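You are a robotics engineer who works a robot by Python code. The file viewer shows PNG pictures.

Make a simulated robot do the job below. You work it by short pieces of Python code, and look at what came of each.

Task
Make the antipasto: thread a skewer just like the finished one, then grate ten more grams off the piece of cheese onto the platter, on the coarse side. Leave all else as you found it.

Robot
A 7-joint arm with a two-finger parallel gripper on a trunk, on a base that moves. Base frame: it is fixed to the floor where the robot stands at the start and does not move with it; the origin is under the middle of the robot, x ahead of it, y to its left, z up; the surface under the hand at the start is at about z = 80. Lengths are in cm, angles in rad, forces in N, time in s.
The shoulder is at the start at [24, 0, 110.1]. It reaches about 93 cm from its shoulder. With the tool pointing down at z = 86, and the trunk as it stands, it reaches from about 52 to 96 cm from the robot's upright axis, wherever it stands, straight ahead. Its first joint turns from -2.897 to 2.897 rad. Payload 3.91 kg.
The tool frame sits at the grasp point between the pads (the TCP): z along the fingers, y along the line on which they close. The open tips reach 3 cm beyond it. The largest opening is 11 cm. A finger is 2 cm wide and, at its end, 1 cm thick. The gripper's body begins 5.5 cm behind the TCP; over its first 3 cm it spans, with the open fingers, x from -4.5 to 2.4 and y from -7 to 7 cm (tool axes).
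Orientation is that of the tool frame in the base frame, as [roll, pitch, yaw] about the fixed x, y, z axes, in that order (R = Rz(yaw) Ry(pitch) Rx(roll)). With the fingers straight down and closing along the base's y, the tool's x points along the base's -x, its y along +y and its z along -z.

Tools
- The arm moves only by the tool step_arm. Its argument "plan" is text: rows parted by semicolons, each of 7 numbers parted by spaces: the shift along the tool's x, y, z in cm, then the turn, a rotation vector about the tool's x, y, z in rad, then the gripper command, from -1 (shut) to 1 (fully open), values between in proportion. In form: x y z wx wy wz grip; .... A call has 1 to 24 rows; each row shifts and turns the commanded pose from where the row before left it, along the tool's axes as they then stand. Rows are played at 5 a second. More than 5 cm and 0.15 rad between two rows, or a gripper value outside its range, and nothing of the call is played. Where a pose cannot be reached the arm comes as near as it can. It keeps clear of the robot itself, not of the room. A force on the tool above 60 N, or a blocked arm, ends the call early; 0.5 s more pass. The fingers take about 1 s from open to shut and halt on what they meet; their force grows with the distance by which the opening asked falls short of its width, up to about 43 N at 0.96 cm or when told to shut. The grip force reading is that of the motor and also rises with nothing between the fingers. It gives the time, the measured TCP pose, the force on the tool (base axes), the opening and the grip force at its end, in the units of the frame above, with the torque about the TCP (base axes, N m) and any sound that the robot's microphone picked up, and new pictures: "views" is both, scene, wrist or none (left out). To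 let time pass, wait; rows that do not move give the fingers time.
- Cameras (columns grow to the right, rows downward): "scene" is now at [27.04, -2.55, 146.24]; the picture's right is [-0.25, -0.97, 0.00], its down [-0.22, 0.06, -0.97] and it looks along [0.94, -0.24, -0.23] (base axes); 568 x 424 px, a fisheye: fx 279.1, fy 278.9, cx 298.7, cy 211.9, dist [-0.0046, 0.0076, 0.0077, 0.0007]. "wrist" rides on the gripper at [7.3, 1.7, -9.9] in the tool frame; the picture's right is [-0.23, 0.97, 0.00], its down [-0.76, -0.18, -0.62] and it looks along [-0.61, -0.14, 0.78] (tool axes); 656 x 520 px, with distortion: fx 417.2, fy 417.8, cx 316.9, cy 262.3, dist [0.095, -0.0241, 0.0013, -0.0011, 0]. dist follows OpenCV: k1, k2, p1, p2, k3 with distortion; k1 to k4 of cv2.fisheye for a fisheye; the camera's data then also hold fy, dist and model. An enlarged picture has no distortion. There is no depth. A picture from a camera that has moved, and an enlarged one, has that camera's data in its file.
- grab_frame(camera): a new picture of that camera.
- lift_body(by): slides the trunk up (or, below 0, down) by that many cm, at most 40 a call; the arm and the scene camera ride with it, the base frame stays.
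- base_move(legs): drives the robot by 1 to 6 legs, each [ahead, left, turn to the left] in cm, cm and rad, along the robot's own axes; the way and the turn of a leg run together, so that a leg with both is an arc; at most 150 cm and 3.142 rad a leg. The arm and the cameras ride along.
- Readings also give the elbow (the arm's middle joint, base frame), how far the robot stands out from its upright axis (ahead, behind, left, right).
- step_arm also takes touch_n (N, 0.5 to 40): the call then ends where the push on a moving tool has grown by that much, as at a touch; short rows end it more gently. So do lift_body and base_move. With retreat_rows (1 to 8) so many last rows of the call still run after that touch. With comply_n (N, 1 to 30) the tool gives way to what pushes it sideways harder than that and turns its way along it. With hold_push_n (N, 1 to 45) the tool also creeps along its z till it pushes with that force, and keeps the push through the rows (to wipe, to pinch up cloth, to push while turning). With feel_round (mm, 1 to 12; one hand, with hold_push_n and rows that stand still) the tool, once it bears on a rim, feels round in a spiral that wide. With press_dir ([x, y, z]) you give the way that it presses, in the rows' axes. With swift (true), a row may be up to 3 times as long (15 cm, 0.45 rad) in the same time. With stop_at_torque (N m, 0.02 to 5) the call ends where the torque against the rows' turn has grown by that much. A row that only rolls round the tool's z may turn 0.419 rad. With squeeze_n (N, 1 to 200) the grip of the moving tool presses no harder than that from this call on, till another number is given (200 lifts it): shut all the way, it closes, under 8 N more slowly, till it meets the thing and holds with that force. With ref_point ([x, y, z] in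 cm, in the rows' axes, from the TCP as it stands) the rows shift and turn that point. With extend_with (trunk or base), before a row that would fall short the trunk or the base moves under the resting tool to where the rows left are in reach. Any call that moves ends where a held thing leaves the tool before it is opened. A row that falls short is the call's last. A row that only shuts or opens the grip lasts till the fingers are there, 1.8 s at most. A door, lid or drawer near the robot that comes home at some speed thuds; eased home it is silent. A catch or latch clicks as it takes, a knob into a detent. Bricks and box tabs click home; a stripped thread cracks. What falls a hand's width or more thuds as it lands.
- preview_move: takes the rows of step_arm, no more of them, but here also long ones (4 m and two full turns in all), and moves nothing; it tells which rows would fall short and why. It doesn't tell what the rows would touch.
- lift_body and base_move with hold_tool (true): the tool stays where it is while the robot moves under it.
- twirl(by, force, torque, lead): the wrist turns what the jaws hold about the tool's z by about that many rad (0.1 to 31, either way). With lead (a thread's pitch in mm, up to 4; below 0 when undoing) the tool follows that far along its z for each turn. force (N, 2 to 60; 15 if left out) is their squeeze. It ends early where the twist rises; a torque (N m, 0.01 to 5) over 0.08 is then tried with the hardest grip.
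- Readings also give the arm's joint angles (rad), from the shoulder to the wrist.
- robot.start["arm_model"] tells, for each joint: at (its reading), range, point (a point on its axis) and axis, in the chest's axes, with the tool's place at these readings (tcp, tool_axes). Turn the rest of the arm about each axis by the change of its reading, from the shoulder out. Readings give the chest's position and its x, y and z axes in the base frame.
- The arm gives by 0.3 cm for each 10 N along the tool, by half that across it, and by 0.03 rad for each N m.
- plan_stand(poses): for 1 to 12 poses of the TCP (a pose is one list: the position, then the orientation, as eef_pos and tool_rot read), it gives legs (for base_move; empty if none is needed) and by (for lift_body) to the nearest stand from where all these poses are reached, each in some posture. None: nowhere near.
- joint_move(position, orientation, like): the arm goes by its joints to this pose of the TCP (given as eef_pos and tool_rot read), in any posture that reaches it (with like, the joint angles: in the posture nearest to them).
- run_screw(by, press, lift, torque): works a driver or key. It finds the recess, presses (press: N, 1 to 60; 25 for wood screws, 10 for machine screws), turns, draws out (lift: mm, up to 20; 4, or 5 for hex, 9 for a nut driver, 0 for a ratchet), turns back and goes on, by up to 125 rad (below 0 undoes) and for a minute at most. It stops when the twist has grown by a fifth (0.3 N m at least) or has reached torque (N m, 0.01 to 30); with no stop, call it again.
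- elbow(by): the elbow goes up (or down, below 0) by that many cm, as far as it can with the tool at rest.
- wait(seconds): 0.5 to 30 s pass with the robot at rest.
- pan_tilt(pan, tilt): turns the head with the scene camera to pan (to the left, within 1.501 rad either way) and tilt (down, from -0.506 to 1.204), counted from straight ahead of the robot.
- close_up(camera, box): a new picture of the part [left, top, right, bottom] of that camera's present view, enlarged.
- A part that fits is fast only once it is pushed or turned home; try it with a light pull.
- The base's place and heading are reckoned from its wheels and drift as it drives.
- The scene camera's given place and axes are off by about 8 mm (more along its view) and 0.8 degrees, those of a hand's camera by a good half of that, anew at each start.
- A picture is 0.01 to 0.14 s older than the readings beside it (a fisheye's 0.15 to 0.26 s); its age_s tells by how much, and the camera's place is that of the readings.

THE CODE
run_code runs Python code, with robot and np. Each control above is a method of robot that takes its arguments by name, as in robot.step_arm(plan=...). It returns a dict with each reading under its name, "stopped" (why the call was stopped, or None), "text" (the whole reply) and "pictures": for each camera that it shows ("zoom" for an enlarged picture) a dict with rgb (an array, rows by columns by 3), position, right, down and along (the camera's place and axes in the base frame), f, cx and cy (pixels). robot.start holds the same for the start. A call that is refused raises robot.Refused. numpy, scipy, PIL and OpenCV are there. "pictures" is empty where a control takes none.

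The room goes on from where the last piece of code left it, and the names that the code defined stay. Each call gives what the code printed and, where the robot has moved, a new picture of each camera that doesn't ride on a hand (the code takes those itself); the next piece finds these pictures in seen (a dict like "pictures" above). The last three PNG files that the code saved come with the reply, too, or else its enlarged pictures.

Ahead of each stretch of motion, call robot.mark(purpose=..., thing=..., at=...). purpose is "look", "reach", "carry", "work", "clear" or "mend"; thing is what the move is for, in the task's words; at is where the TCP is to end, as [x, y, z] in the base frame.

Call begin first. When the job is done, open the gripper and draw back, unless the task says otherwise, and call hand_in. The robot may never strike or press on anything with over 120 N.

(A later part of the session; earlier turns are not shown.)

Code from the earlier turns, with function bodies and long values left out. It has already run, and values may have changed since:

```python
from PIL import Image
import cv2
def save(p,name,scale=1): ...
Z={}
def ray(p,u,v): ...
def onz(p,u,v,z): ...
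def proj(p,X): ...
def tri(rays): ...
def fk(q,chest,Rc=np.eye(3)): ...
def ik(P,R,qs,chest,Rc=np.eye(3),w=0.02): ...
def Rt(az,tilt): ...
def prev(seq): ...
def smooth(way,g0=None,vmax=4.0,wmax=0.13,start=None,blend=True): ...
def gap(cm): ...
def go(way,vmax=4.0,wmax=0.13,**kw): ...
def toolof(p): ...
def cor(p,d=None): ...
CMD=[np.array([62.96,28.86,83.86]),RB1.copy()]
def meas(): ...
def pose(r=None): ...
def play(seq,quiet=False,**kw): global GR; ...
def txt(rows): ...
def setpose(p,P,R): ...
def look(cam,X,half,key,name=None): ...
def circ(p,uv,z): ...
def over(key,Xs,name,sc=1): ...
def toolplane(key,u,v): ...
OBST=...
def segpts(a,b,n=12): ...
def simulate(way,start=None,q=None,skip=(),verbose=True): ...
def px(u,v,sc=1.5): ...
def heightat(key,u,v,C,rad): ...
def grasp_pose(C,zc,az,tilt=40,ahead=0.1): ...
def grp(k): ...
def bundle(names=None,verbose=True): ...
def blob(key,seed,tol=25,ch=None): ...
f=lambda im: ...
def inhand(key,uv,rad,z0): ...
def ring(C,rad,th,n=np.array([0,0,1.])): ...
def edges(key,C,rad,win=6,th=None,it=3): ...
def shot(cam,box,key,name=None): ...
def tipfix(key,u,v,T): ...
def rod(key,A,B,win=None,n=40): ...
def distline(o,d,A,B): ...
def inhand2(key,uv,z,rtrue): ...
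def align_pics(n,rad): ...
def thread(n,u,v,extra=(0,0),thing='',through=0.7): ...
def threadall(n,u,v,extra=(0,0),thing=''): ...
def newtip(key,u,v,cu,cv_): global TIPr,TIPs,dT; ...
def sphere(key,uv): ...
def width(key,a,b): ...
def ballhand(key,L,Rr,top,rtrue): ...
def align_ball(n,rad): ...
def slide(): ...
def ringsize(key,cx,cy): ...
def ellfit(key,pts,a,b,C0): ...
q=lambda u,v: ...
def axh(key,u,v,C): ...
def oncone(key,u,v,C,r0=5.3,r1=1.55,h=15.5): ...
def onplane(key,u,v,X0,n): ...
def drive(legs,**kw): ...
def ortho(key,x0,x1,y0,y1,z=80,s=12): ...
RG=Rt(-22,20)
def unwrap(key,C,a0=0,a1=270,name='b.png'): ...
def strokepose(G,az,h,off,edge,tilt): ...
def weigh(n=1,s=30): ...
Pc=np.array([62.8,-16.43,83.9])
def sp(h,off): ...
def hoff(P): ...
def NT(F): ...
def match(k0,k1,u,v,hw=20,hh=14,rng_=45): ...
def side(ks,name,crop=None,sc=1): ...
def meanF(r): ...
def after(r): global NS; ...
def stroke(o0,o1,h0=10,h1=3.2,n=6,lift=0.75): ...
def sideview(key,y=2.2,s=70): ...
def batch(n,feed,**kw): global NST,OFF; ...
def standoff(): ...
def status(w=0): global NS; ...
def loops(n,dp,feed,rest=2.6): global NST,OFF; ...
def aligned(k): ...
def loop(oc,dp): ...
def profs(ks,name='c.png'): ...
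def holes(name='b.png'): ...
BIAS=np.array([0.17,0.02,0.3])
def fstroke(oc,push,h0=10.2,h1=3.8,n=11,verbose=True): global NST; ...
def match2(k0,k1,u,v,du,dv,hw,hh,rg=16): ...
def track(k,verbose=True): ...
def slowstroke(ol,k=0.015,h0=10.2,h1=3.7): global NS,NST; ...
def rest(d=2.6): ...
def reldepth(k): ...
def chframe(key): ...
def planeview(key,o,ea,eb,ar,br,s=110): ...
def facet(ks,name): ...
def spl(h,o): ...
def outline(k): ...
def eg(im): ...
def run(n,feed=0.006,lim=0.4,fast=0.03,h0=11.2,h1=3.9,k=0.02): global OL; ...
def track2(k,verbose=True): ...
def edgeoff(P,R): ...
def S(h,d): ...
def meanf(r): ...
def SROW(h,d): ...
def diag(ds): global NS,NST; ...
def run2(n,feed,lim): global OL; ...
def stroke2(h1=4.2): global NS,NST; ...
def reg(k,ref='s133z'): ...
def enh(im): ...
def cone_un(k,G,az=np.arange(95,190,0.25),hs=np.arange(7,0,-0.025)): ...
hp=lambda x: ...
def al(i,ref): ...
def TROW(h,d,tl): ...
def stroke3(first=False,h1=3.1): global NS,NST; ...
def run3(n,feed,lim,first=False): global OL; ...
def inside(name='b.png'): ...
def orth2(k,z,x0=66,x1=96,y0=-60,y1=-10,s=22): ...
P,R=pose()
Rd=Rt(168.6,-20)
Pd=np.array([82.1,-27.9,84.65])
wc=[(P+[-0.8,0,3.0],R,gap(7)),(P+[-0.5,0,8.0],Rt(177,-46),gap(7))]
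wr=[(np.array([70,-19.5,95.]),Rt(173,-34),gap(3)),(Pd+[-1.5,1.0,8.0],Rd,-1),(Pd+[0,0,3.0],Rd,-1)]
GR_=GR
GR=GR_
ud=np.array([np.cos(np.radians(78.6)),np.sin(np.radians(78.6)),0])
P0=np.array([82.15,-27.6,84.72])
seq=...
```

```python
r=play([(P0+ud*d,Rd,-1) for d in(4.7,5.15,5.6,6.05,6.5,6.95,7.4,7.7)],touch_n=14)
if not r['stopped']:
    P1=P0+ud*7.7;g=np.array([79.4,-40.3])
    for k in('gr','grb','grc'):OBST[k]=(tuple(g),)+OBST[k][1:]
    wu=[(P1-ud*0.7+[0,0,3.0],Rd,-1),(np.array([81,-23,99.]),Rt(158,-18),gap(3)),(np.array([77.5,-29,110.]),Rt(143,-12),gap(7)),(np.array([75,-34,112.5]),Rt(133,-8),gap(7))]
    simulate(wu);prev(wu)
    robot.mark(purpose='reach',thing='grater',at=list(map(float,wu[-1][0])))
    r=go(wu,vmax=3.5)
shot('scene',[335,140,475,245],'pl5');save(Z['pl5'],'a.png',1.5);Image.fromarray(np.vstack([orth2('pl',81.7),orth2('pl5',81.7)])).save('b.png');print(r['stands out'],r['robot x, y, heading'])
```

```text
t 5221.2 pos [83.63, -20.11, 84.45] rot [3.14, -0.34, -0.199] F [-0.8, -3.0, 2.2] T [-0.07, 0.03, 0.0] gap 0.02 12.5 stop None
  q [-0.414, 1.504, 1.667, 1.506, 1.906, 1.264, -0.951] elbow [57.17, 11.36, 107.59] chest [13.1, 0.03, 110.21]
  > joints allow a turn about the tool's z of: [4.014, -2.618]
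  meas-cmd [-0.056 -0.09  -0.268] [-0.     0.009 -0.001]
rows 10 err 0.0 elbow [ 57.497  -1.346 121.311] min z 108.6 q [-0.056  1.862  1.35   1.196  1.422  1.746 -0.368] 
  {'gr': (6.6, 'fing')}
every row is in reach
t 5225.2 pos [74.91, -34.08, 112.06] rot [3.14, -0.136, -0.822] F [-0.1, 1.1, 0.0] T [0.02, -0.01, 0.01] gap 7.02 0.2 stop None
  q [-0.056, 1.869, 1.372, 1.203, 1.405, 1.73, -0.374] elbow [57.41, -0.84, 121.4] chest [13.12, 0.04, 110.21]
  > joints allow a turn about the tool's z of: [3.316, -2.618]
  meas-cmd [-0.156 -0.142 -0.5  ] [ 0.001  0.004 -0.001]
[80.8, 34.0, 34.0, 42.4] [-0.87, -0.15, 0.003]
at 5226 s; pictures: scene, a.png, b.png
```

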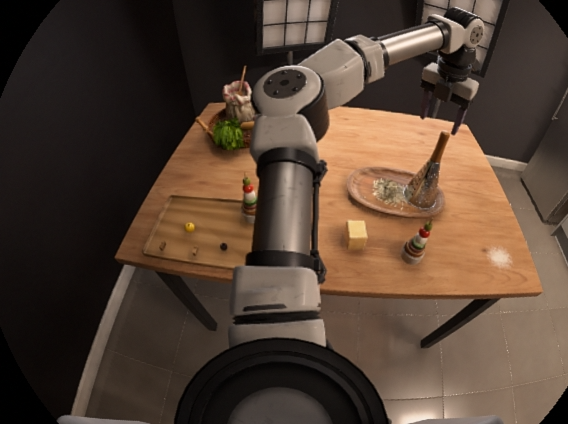

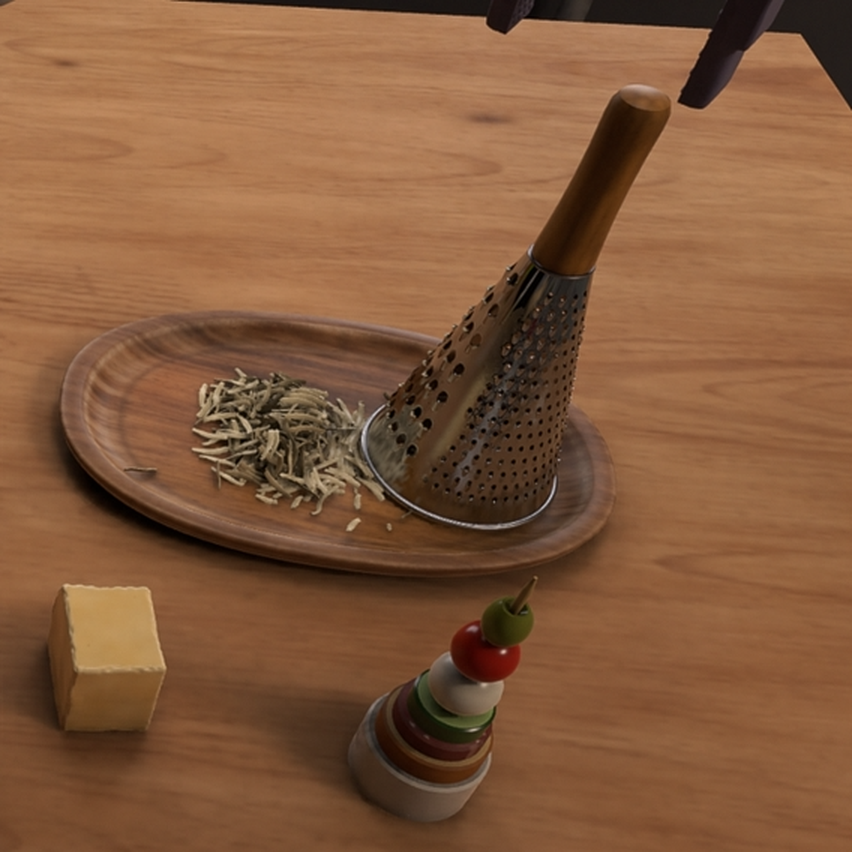

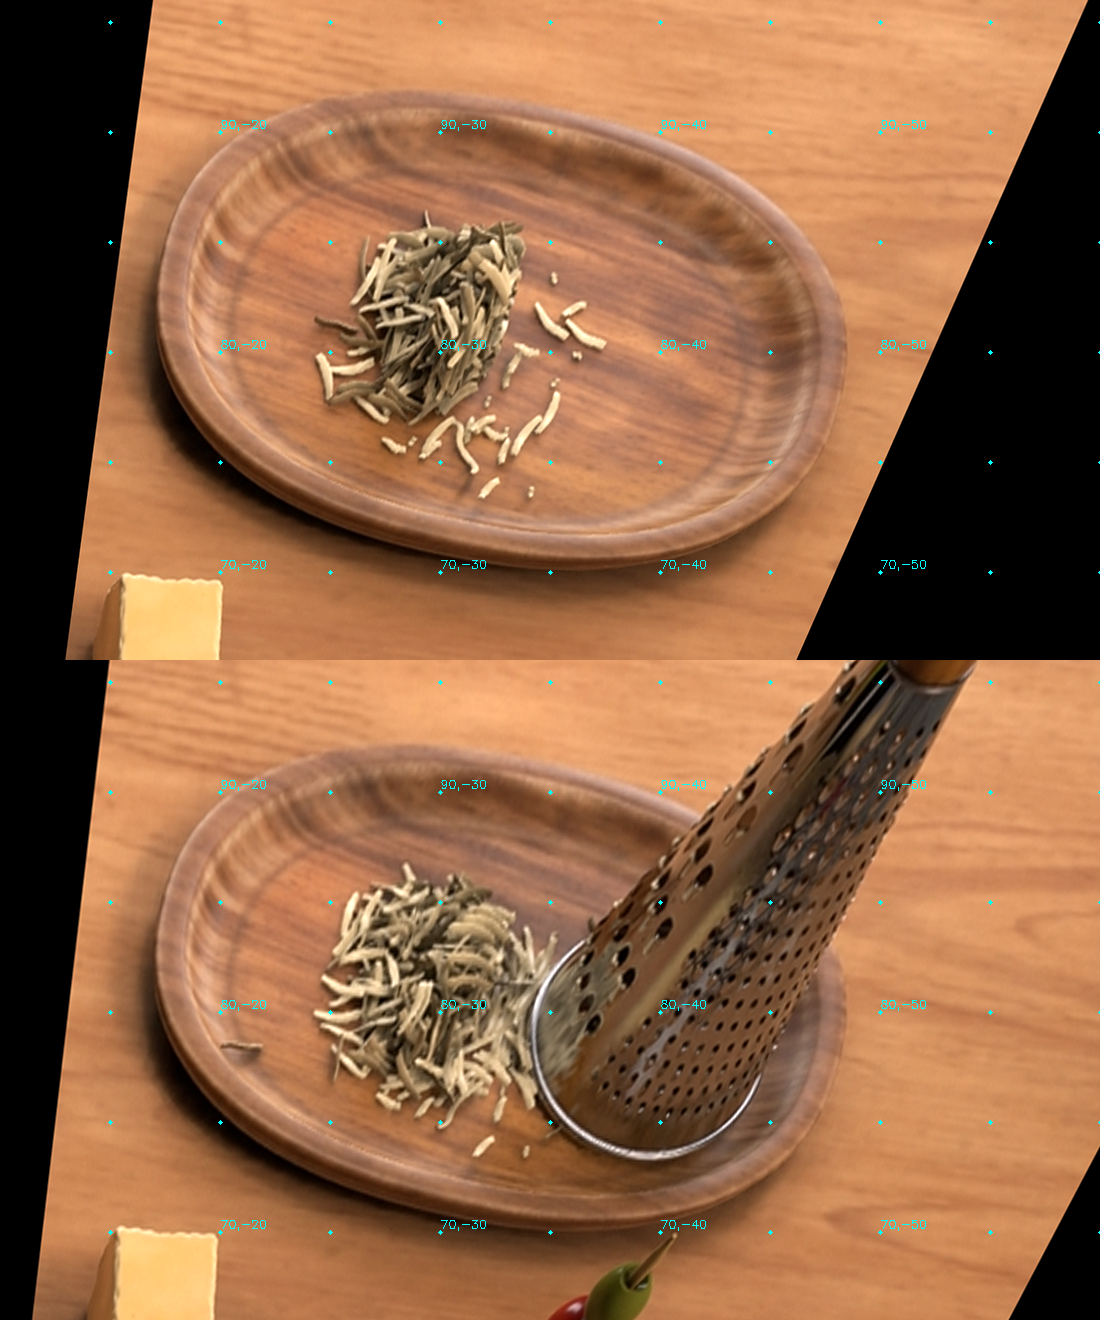

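```python
T0=np.array([79.7,-40.3,104.3])
look('scene',T0,24,'ht_s');shot('wrist',None,'ht_w');print(proj(cor('ht_w'),T0),proj(cor('ht_s'),T0))
save(Z['ht_s'],'a.png',1);save(Z['ht_w'],'b.png',1.5)
q=np.array(S['joint angles']);ch=np.array(S['chest position']);Rc=np.array(S['chest axes']).T;P,R=pose()
for d in np.linspace(0,28.5,15):
    q,e=ik(P,R,q,ch+[d,0,0],Rc);J=fk(q,ch+[d,0,0],Rc)[2]
    print(round(d,1),J[3].round(1),q.round(2),round(e,2))
```

```text
[290.996 -51.226] [258.34  300.705]
0.0 [ 57.4  -1.3 121.7] [-0.06  1.88  1.37  1.2   1.4   1.73 -0.37] 0.0
2.0 [ 59.4  -0.3 121.8] [-0.09  1.88  1.35  1.28  1.39  1.73 -0.43] 0.0
4.1 [ 61.4   0.6 121.9] [-0.11  1.88  1.34  1.37  1.37  1.73 -0.49] 0.0
6.1 [ 63.4   1.3 122.1] [-0.13  1.88  1.32  1.44  1.36  1.73 -0.55] 0.0
8.1 [ 65.3   1.8 122.3] [-0.15  1.89  1.31  1.51  1.34  1.72 -0.61] 0.0
10.2 [ 67.3   2.3 122.5] [-0.16  1.89  1.3   1.57  1.33  1.72 -0.66] 0.0
12.2 [ 69.2   2.6 122.7] [-0.17  1.9   1.28  1.64  1.31  1.72 -0.72] 0.0
14.2 [ 71.1   2.8 122.9] [-0.18  1.9   1.27  1.69  1.29  1.71 -0.77] 0.0
16.3 [ 73.    3.  123.2] [-0.18  1.91  1.26  1.75  1.28  1.71 -0.82] 0.0
18.3 [ 75.    3.  123.5] [-0.18  1.92  1.24  1.8   1.26  1.7  -0.88] 0.0
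20.4 [ 76.9   2.9 123.8] [-0.18  1.93  1.23  1.85  1.24  1.7  -0.93] 0.0
22.4 [ 78.8   2.8 124.2] [-0.18  1.94  1.22  1.89  1.22  1.69 -0.98] 0.0
24.4 [ 80.6   2.5 124.6] [-0.17  1.95  1.2   1.93  1.2   1.68 -1.04] 0.0
26.5 [ 82.5   2.1 125. ] [-0.16  1.96  1.19  1.97  1.19  1.68 -1.09] 0.0
28.5 [ 84.4   1.7 125.5] [-0.14  1.97  1.18  2.01  1.17  1.67 -1.14] 0.0
at 5226 s; pictures: a.png, b.png
```

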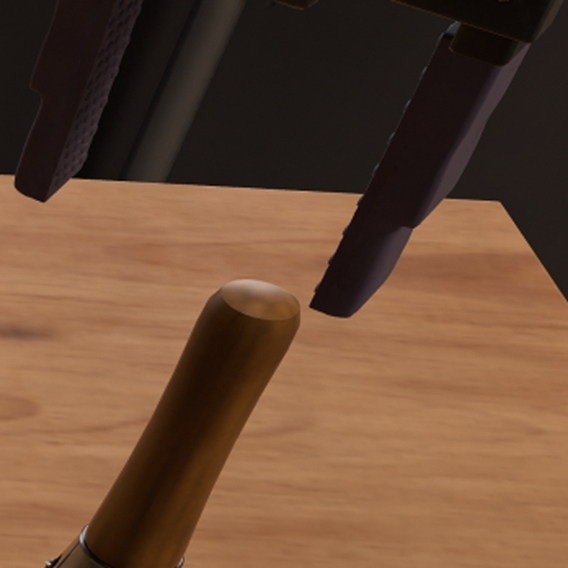

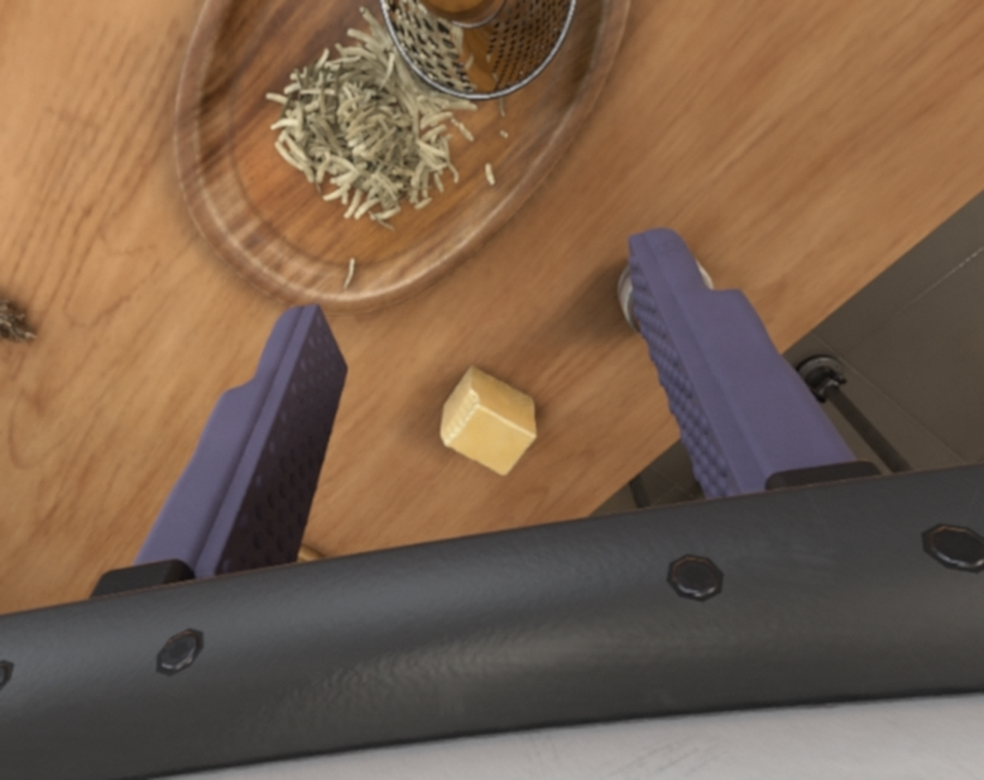

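```python
shot('wrist',[270,236,380,323],'cf');save(Z['cf'],'c.png',1.5)
print('top from scene',onz(cor('ht_s'),259,301,104.3))
robot.mark(purpose='reach',thing='grater',at=[79.7,-40.3,102.4])
r=drive([[28.5,0,0]],hold_tool=True);print(r['text'][:900]);print(pose()[0],meas()[0])
shot('wrist',None,'ht_w2');save(Z['ht_w2'],'b.png',1.2)
```

```text
top from scene [ 79.684 -40.313 104.3  ]
t 5232.3 pos [74.39, -34.35, 112.08] rot [3.141, -0.138, -0.819] F [-0.6, 0.8, 0.2] T [-0.02, 0.0, 0.05] gap 7.02 0.0 stop None
  q [-0.129, 1.953, 1.183, 2.009, 1.182, 1.676, -1.159] elbow [84.05, 1.26, 124.91] chest [41.12, 0.04, 110.16]
  base [-0.87  -0.15   0.003] [27.11, -0.14, 0.006] [64.6, 34.0, 34.0, 42.3]
t: 5232.3
eef_pos: [74.39, -34.35, 112.08]
tool_rot: [3.141, -0.138, -0.819]
contact_force: [-0.6, 0.8, 0.2]
torque: [-0.02, 0.0, 0.05]
finger_gap: 7.02
finger_force: 0.0
joint angles: [-0.129, 1.953, 1.183, 2.009, 1.182, 1.676, -1.159]
elbow: [84.05, 1.26, 124.91]
trunk travel left (down, up): [-61.7, 6.6]
robot x, y, heading: [27.11, -0.14, 0.006]
stands out: [64.6, 34.0, 34.0, 42.3]
chest position: [41.12, 0.04, 110.16]
chest axes: [[1.0, 0.0051, 0.0], [-0.0051, 1.0, 0.0001], [0.0, -0.0001, 1.0]]
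head pan, tilt: [-0.049, 0.852]
[ 74.518 -34.265 112.564] [ 74.371 -34.4   112.058]
at 5233 s; pictures: scene, c.png, b.png
```

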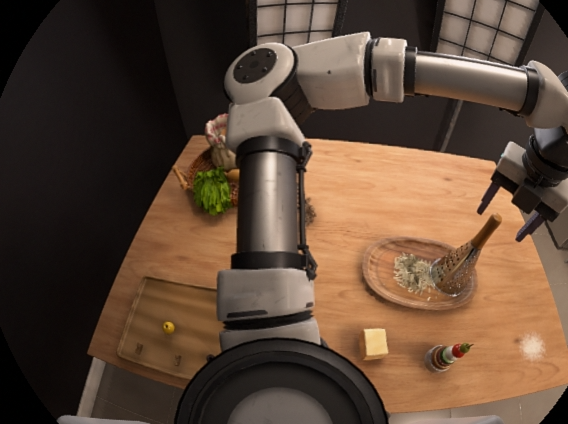

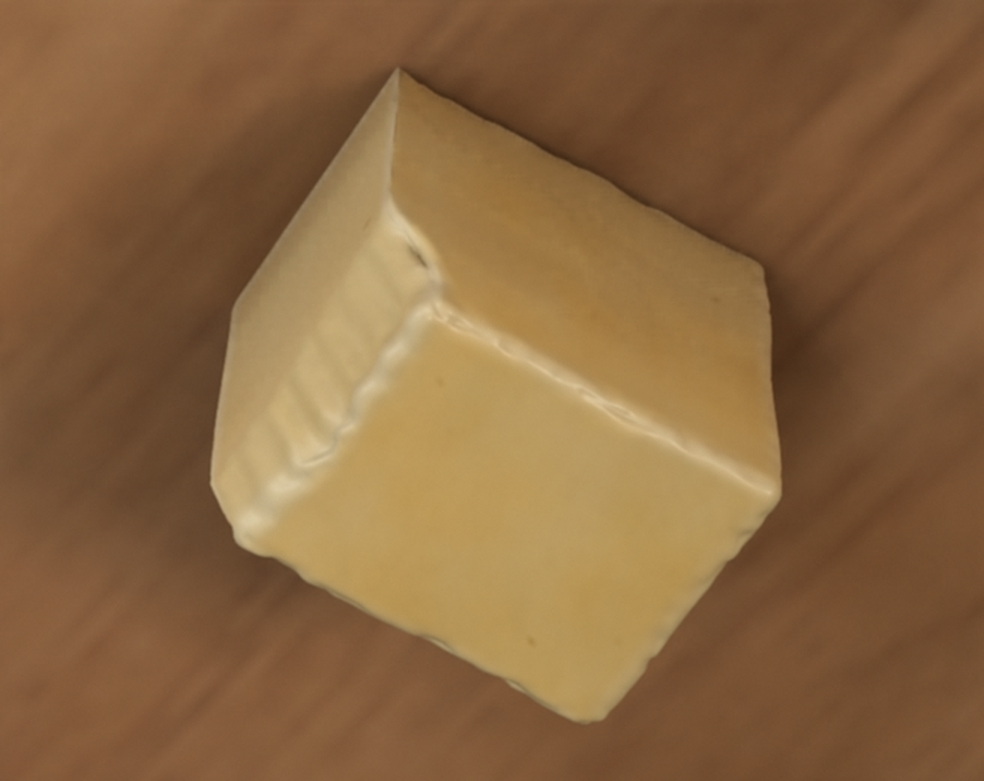

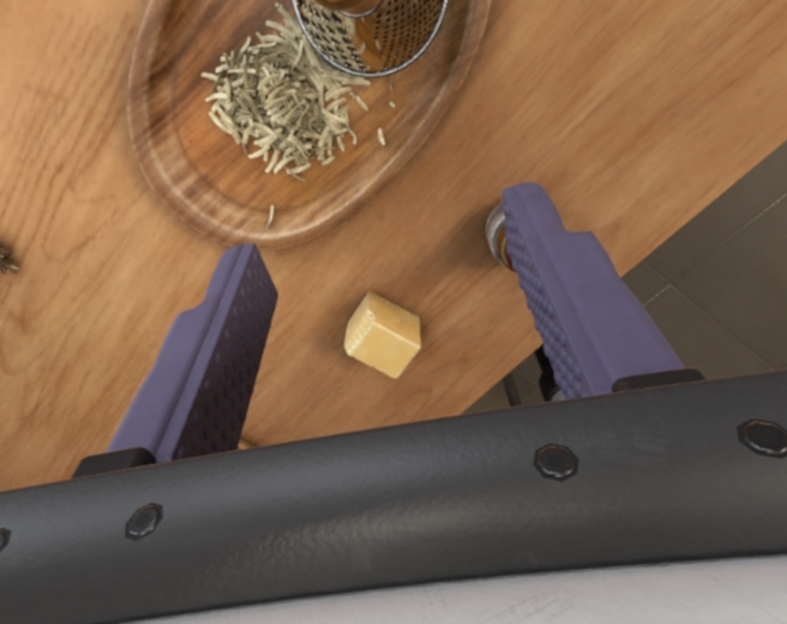

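```python
RG3=Rt(125,20);Pg=np.array([79.8,-40.45,102.6]);wp=[(Pg-6.5*RG3[:,2],RG3,gap(7))]
simulate(wp);prev(wp+[(Pg,RG3,1),(Pg+[0,0,8],RG3,1),(np.array([98,-38,110.]),Rt(50,20),1),(np.array([116.4,-29,106.]),RG,1),(np.array([116.4,-29,101.7]),RG,1)])
r=go(wp,vmax=3.0)
look('scene',T0,24,'ht_s2');look('wrist',T0,110,'ht_w3');print(proj(cor('ht_w3'),T0),proj(cor('ht_s2'),T0))
save(Z['ht_s2'],'a.png',1); save(Z['ht_w3'],'b.png',1)
```

```text
rows 5 err 0.0 elbow [ 83.186 -12.546 121.133] min z 121.1 q [ 0.278  1.871  1.477  1.303  1.071  2.007 -0.722] 
  {'gr': (2.5, 'fing')}
every row is in reach
t 5234.3 pos [81.02, -42.33, 108.03] rot [3.137, 0.358, -0.961] F [0.0, -0.2, -1.3] T [0.01, 0.05, 0.05] gap 7.02 0.1 stop None
  q [0.278, 1.901, 1.532, 1.309, 1.028, 1.969, -0.705] elbow [82.7, -12.39, 121.78] chest [41.14, -0.02, 110.07]
  > joints allow a turn about the tool's z of: [3.665, -2.443]
  meas-cmd [-0.16  -0.056 -0.645] [ 0.004  0.005 -0.001]
[327.711 259.178] [259.038 282.184]
at 5235 s; pictures: scene, a.png, b.png
```

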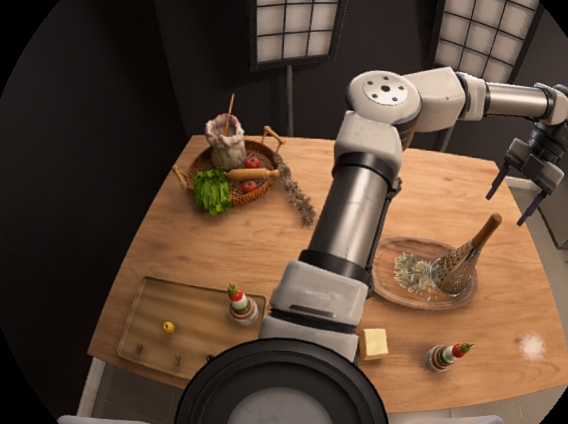

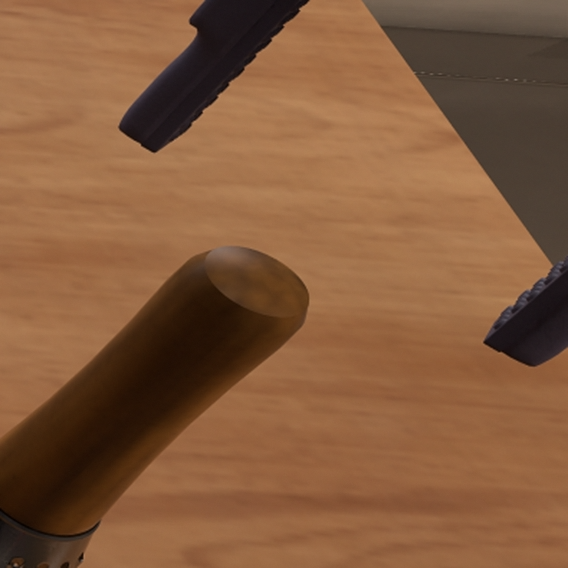

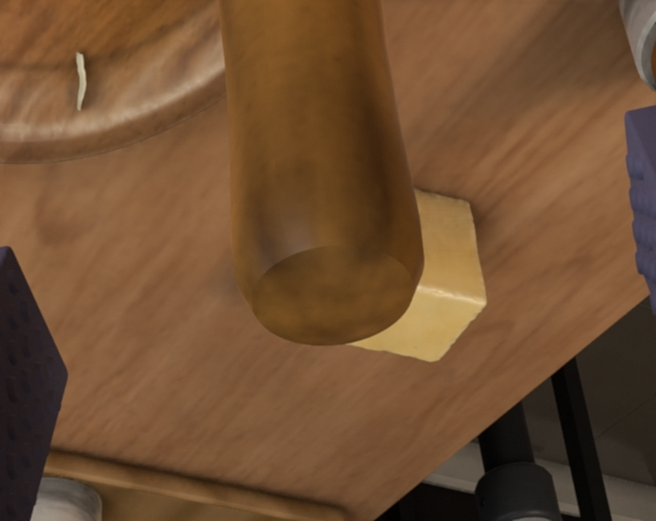

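```python
Tt,e=tri([ray(cor('ht_s2'),257,282),ray(cor('ht_w3'),332,295)]);print(Tt,e,onz(cor('ht_w3'),332,295,104.4))
Tt=(Tt+onz(cor('ht_w3'),332,295,Tt[2]))/2
off=pose()[0]-meas()[0];Pg=Tt+[0,0,-2.2]+off;print(Pg,off)
r=go([(Pg,RG3,gap(5.5))],vmax=2.2)
r=play([(Pg,RG3,-1),(Pg,RG3,-1),(Pg,RG3,-1)],squeeze_n=35);print(meanf(r))
shot('scene',[350,170,530,330],'gg');save(Z['gg'],'a.png',1.6)
```

```text
[ 79.504 -39.94  104.574] [0.009436298970075528, 0.009436298970076222] [ 79.408 -39.729 104.4  ]
[ 79.669 -39.878 103.016] [0.162 0.06  0.642]
t 5236.3 pos [79.42, -39.77, 102.4] rot [-3.137, 0.35, -0.961] F [-0.8, -0.1, 0.0] T [0.01, -0.01, -0.02] gap 5.71 0.0 stop None
  q [0.183, 1.841, 1.559, 1.517, 1.063, 1.855, -0.773] elbow [84.35, -9.27, 119.54] chest [41.14, -0.03, 110.07]
  > joints allow a turn about the tool's z of: [3.84, -2.443]
  meas-cmd [-0.305  0.083 -0.671] [ 0.003 -0.002 -0.003]
t 5238.5 pos [79.44, -39.76, 102.4] rot [-3.137, 0.35, -0.961] F [0.0, -0.4, -0.5] T [0.02, -0.06, 0.04] gap 2.46 33.3 stop None
  q [0.183, 1.841, 1.559, 1.515, 1.063, 1.855, -0.775] elbow [84.52, -9.54, 119.89] chest [41.14, -0.03, 110.07]
  > mean force: [0.24, 0.19, 0.14]
  > joints allow a turn about the tool's z of: [3.84, -2.443]
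  meas-cmd [-0.288  0.094 -0.68 ] [ 0.003 -0.003 -0.003]
[0.24, 0.19, 0.14]
at 5240 s; pictures: scene, a.png
```

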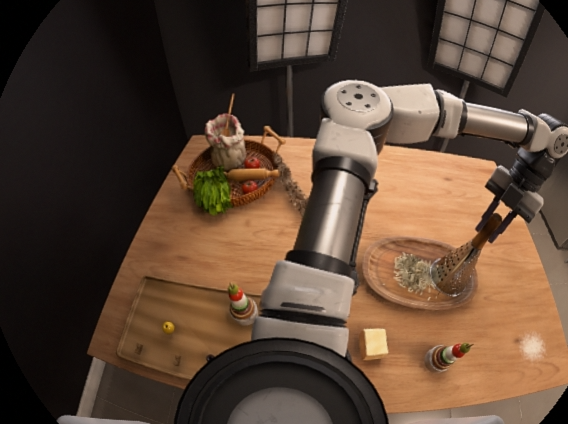

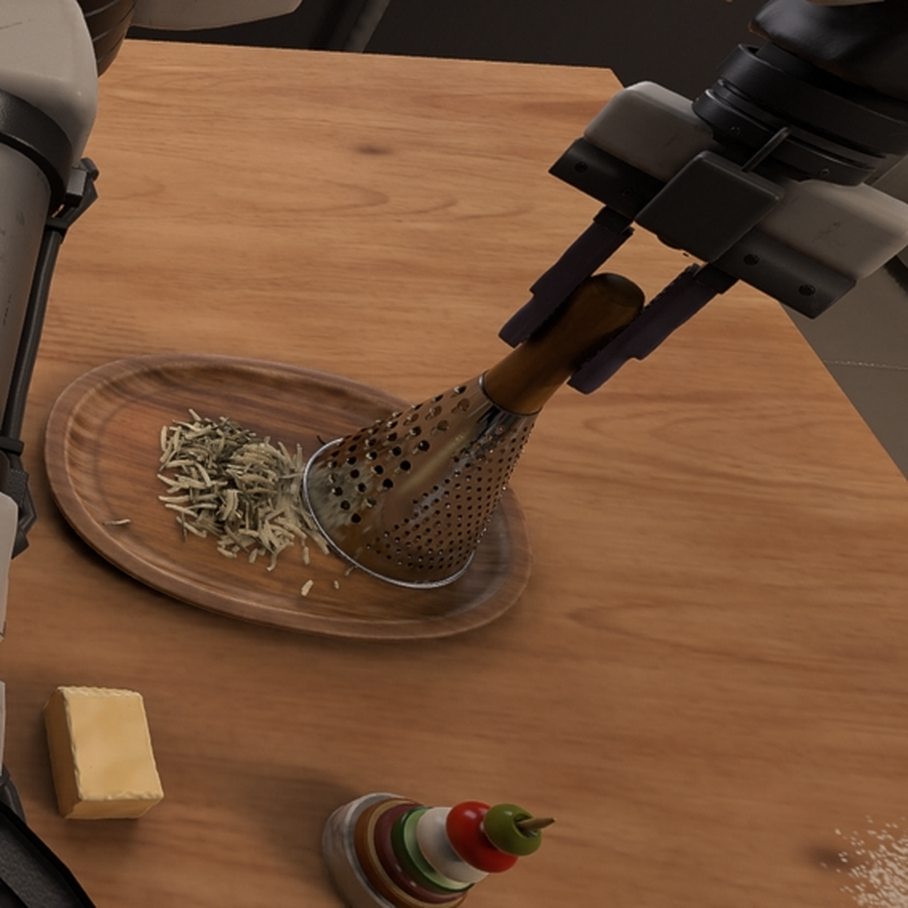

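```python
robot.mark(purpose='carry',thing='grater',at=[116.5,-29.0,101.7])
r=play([(Pg+[0,0,d],RG3,-1) for d in(0.4,1.1,2.1,3.4,5.0,6.8,8.5,9.5)])
shot('scene',[350,190,520,330],'gl');save(Z['gl'],'a.png',1.7);shot('wrist',None,'glw');save(Z['glw'],'b.png',1.3)
look('scene',[80,-35,81.5],48,'heap');save(Z['heap'],'c.png',1.7)
```

```text
t 5242.4 pos [79.36, -39.79, 112.06] rot [-3.137, 0.35, -0.961] F [0.3, -0.4, -1.6] T [0.02, -0.01, 0.04] gap 2.46 32.6 stop None
  q [0.213, 1.962, 1.47, 1.389, 0.962, 1.998, -0.756] elbow [82.9, -10.18, 124.01] chest [41.15, -0.04, 110.07]
  > joints allow a turn about the tool's z of: [3.665, -2.269]
  meas-cmd [-0.333 -0.027 -0.484] [ 0.003 -0.002 -0.002]
at 5242 s; pictures: scene, a.png, b.png, c.png
```

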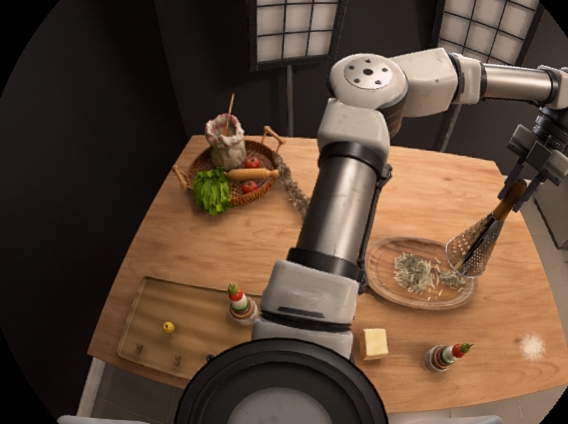

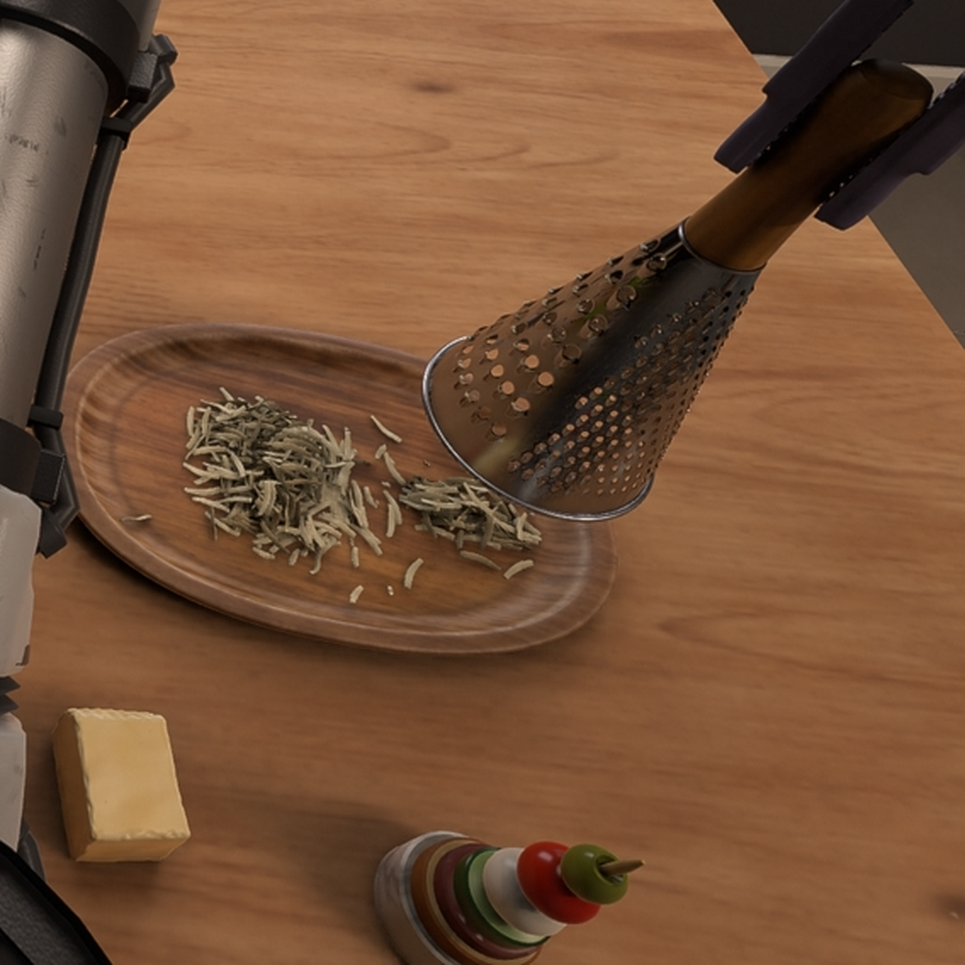

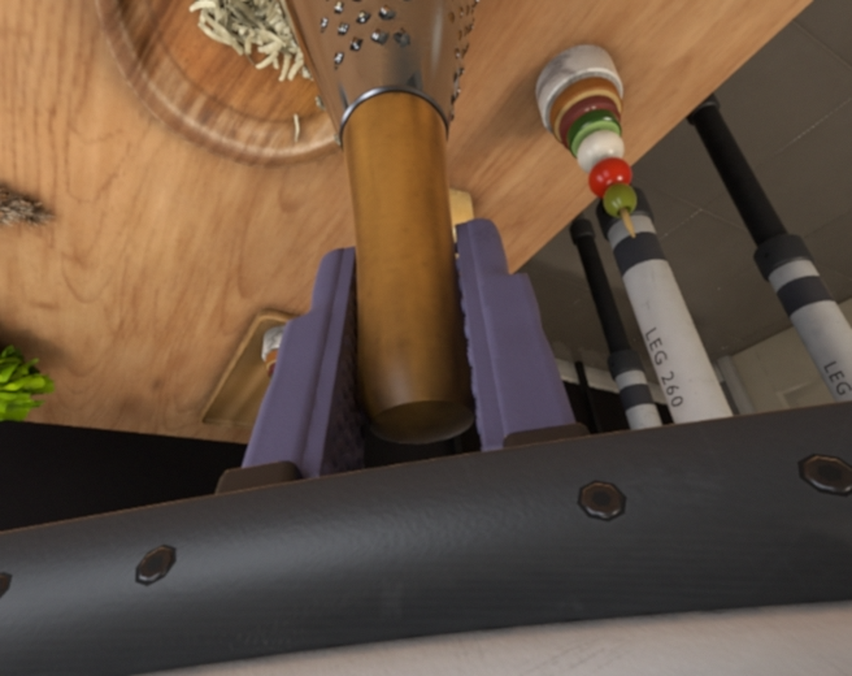

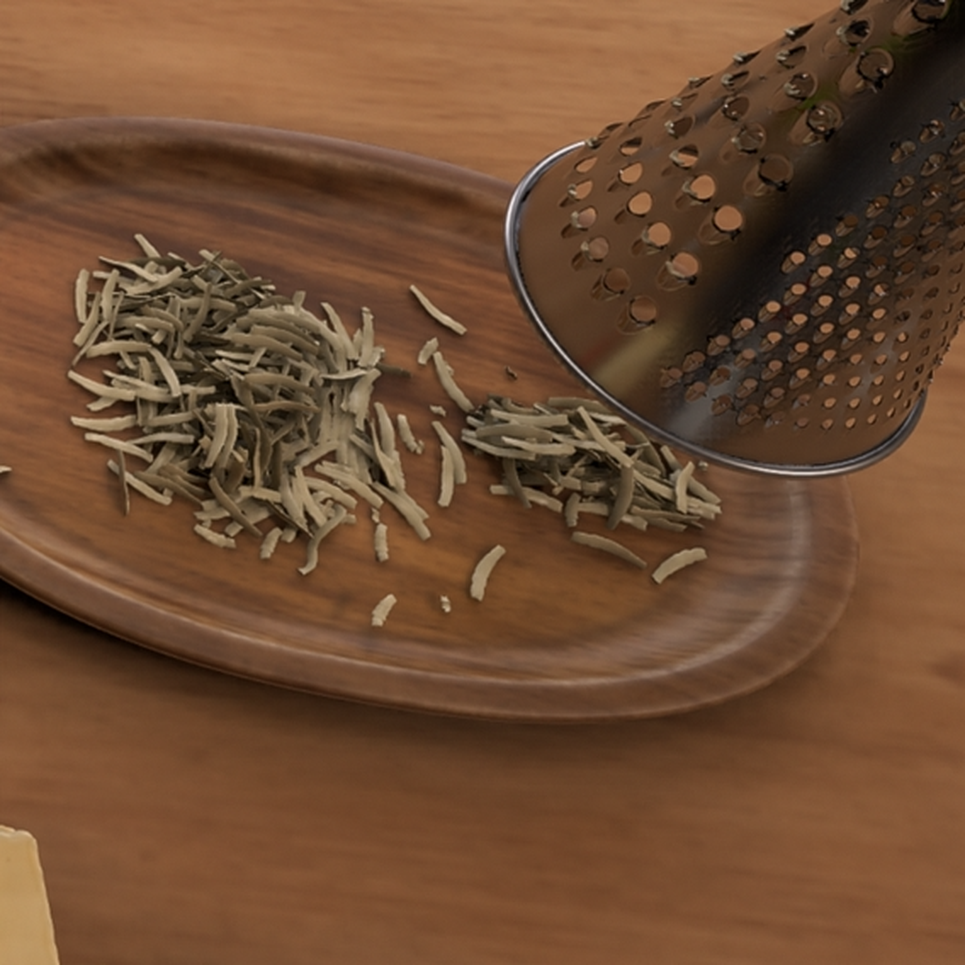

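```python
Cc=np.array([64.9,-16.6,82.6]);tiles=[]
names=[k for k in Z if not(k[0] in 'gvc' and k[1:].rstrip('z').isdigit())]
for k in names:
    try:c=cor(k)
    except: continue
    d=Cc-c['position']
    if d@c['along']<0.3*np.linalg.norm(d):continue
    u,v=proj(c,Cc);H,W=c['rgb'].shape[:2]
    if 0<u<W and 0<v<H:
        sc=c['f']/np.linalg.norm(d);az=np.degrees(np.arctan2(-d[1],-d[0]));el=np.degrees(np.arcsin(-d[2]/np.linalg.norm(d)))
        if sc>7:
            print(k,round(sc,1),round(az),round(el),end=' | ')
            h=int(5.5*sc);im=cv2.getRectSubPix(c['rgb'].astype(np.uint8),(2*h,2*h),(float(u),float(v)));im=cv2.resize(im,(260,260),interpolation=cv2.INTER_CUBIC);cv2.putText(im,k,(4,18),0,0.6,(0,255,255),2);tiles.append(im)
while len(tiles)%6:tiles.append(tiles[0]*0)
Image.fromarray(np.vstack([np.hstack(tiles[i:i+6]) for i in range(0,len(tiles),6)])).save('a.png')
```

```text
ch 11.5 158 53 | pl 17.2 158 53 | s2 19.5 158 53 | w4 16.5 163 76 | s4z 16.9 158 53 | s9t 30.1 158 53 | w37c 43.1 126 23 | w38f 22.1 128 10 | w38c 62.7 128 10 | s42p 17.2 158 53 | s44p 11.9 126 71 | w47 8.8 -55 39 | s47 11.0 126 71 | w49 8.2 -57 42 | w49c 49.0 -57 42 | s49c 35.5 126 71 | w51 48.6 -169 69 | w52 58.5 -164 68 | wide1 7.7 159 53 | pl1 14.7 159 53 | cd 20.7 159 53 | pl2 14.8 159 53 | wc1 19.1 -161 77 | pl3 13.0 159 53 | pl4 13.0 159 53 | pl5 12.9 159 53 | ht_w 8.7 -61 57 | cf 52.0 -61 57 | ht_w2 8.7 -62 57 | ht_w3 24.2 -60 38 | gg 9.6 128 71 | gl 10.4 128 71 | glw 8.0 -60 44 |
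at 5242 s; pictures: a.png
```

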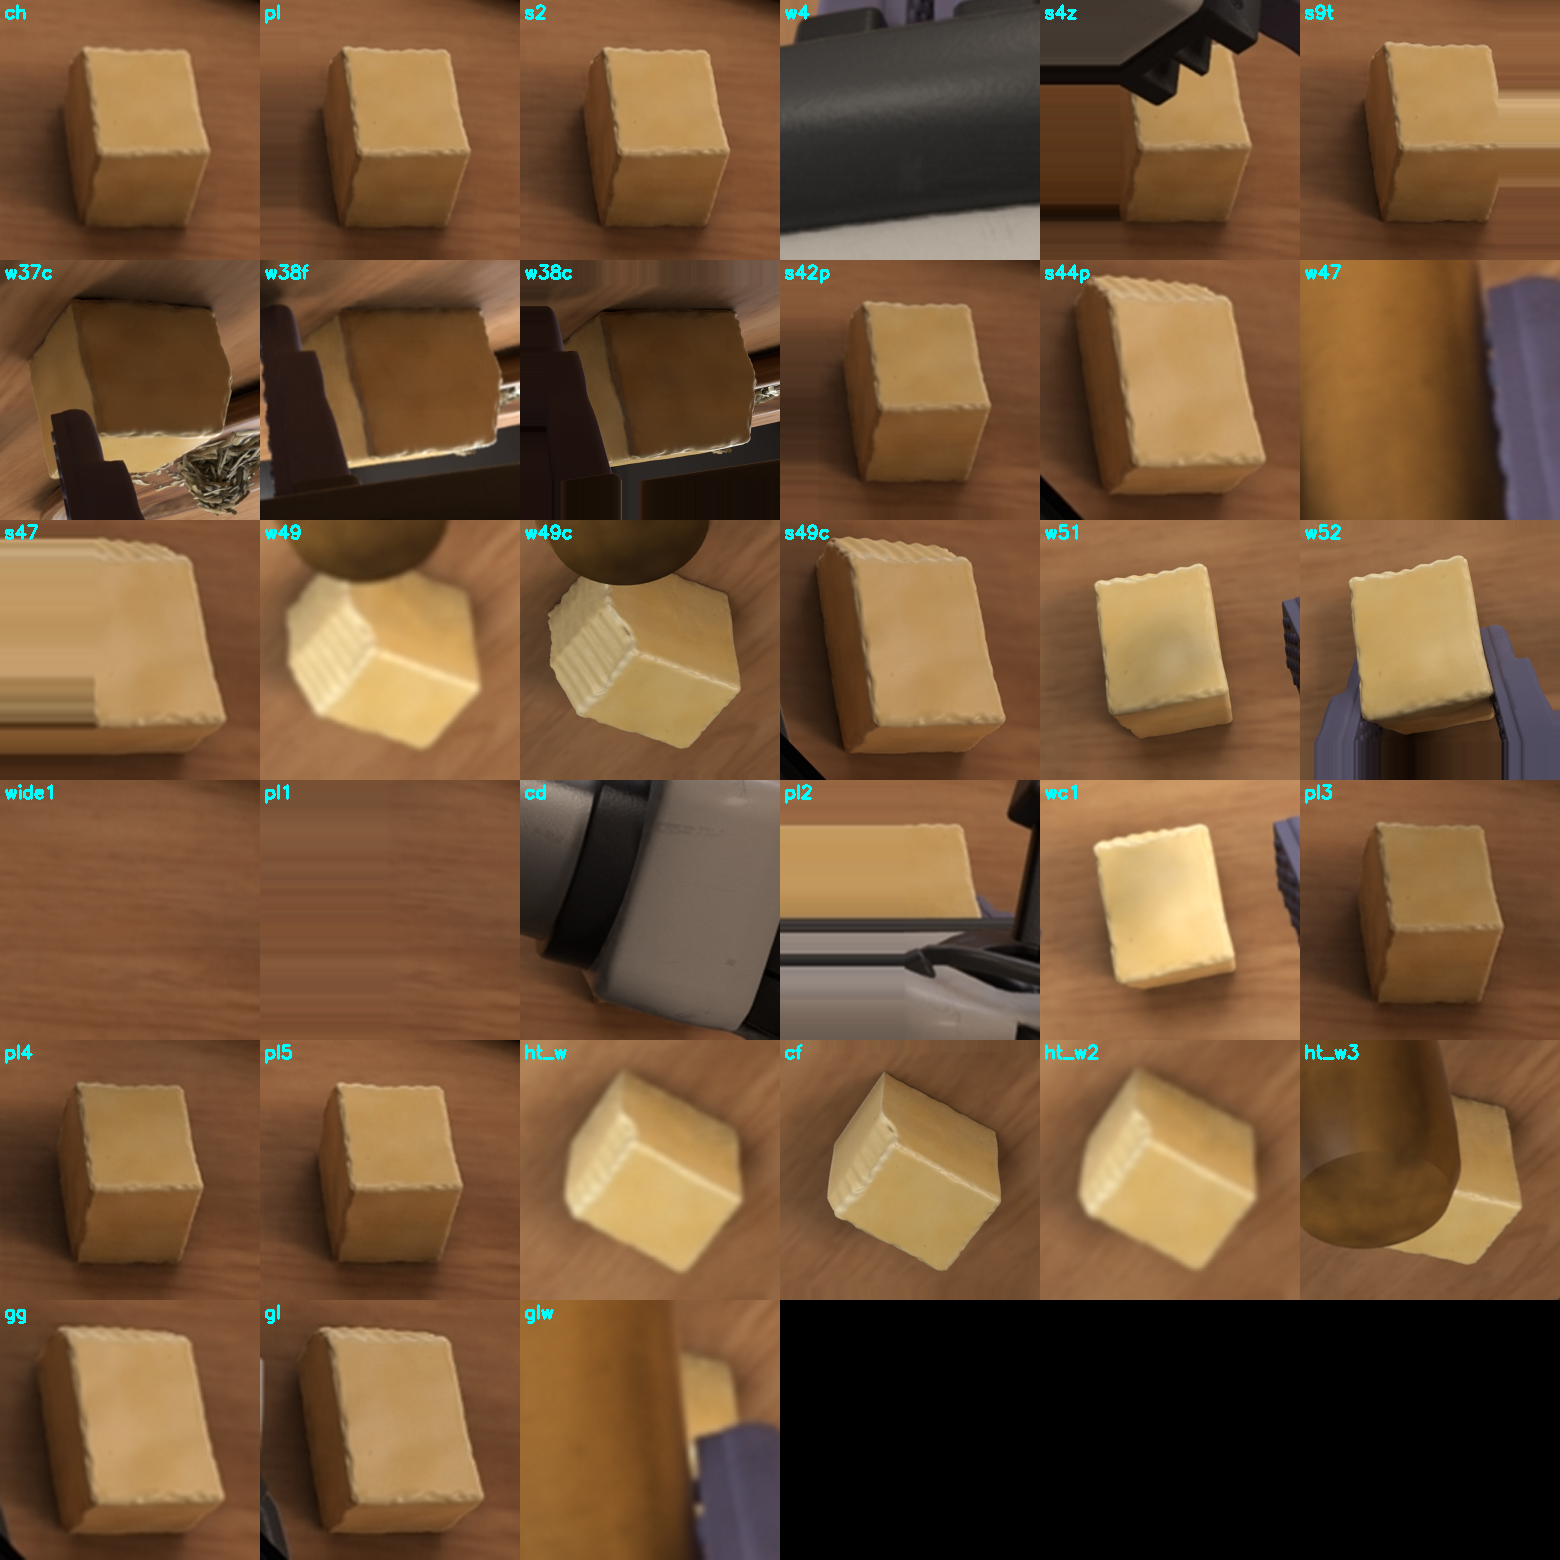

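```python
look('scene',Cc,24,'s_after');look('wrist',Cc,55,'w_after')
def g(k,s=1.3):return cv2.resize(Z[k]['rgb'].astype(np.uint8),None,fx=s,fy=s,interpolation=cv2.INTER_CUBIC)
Image.fromarray(np.hstack([g('s49c'),g('s_after')])).save('a.png');Image.fromarray(np.hstack([g('w49c'),g('cf')])).save('b.png')
```

```text
at 5242 s; pictures: a.png, b.png
```

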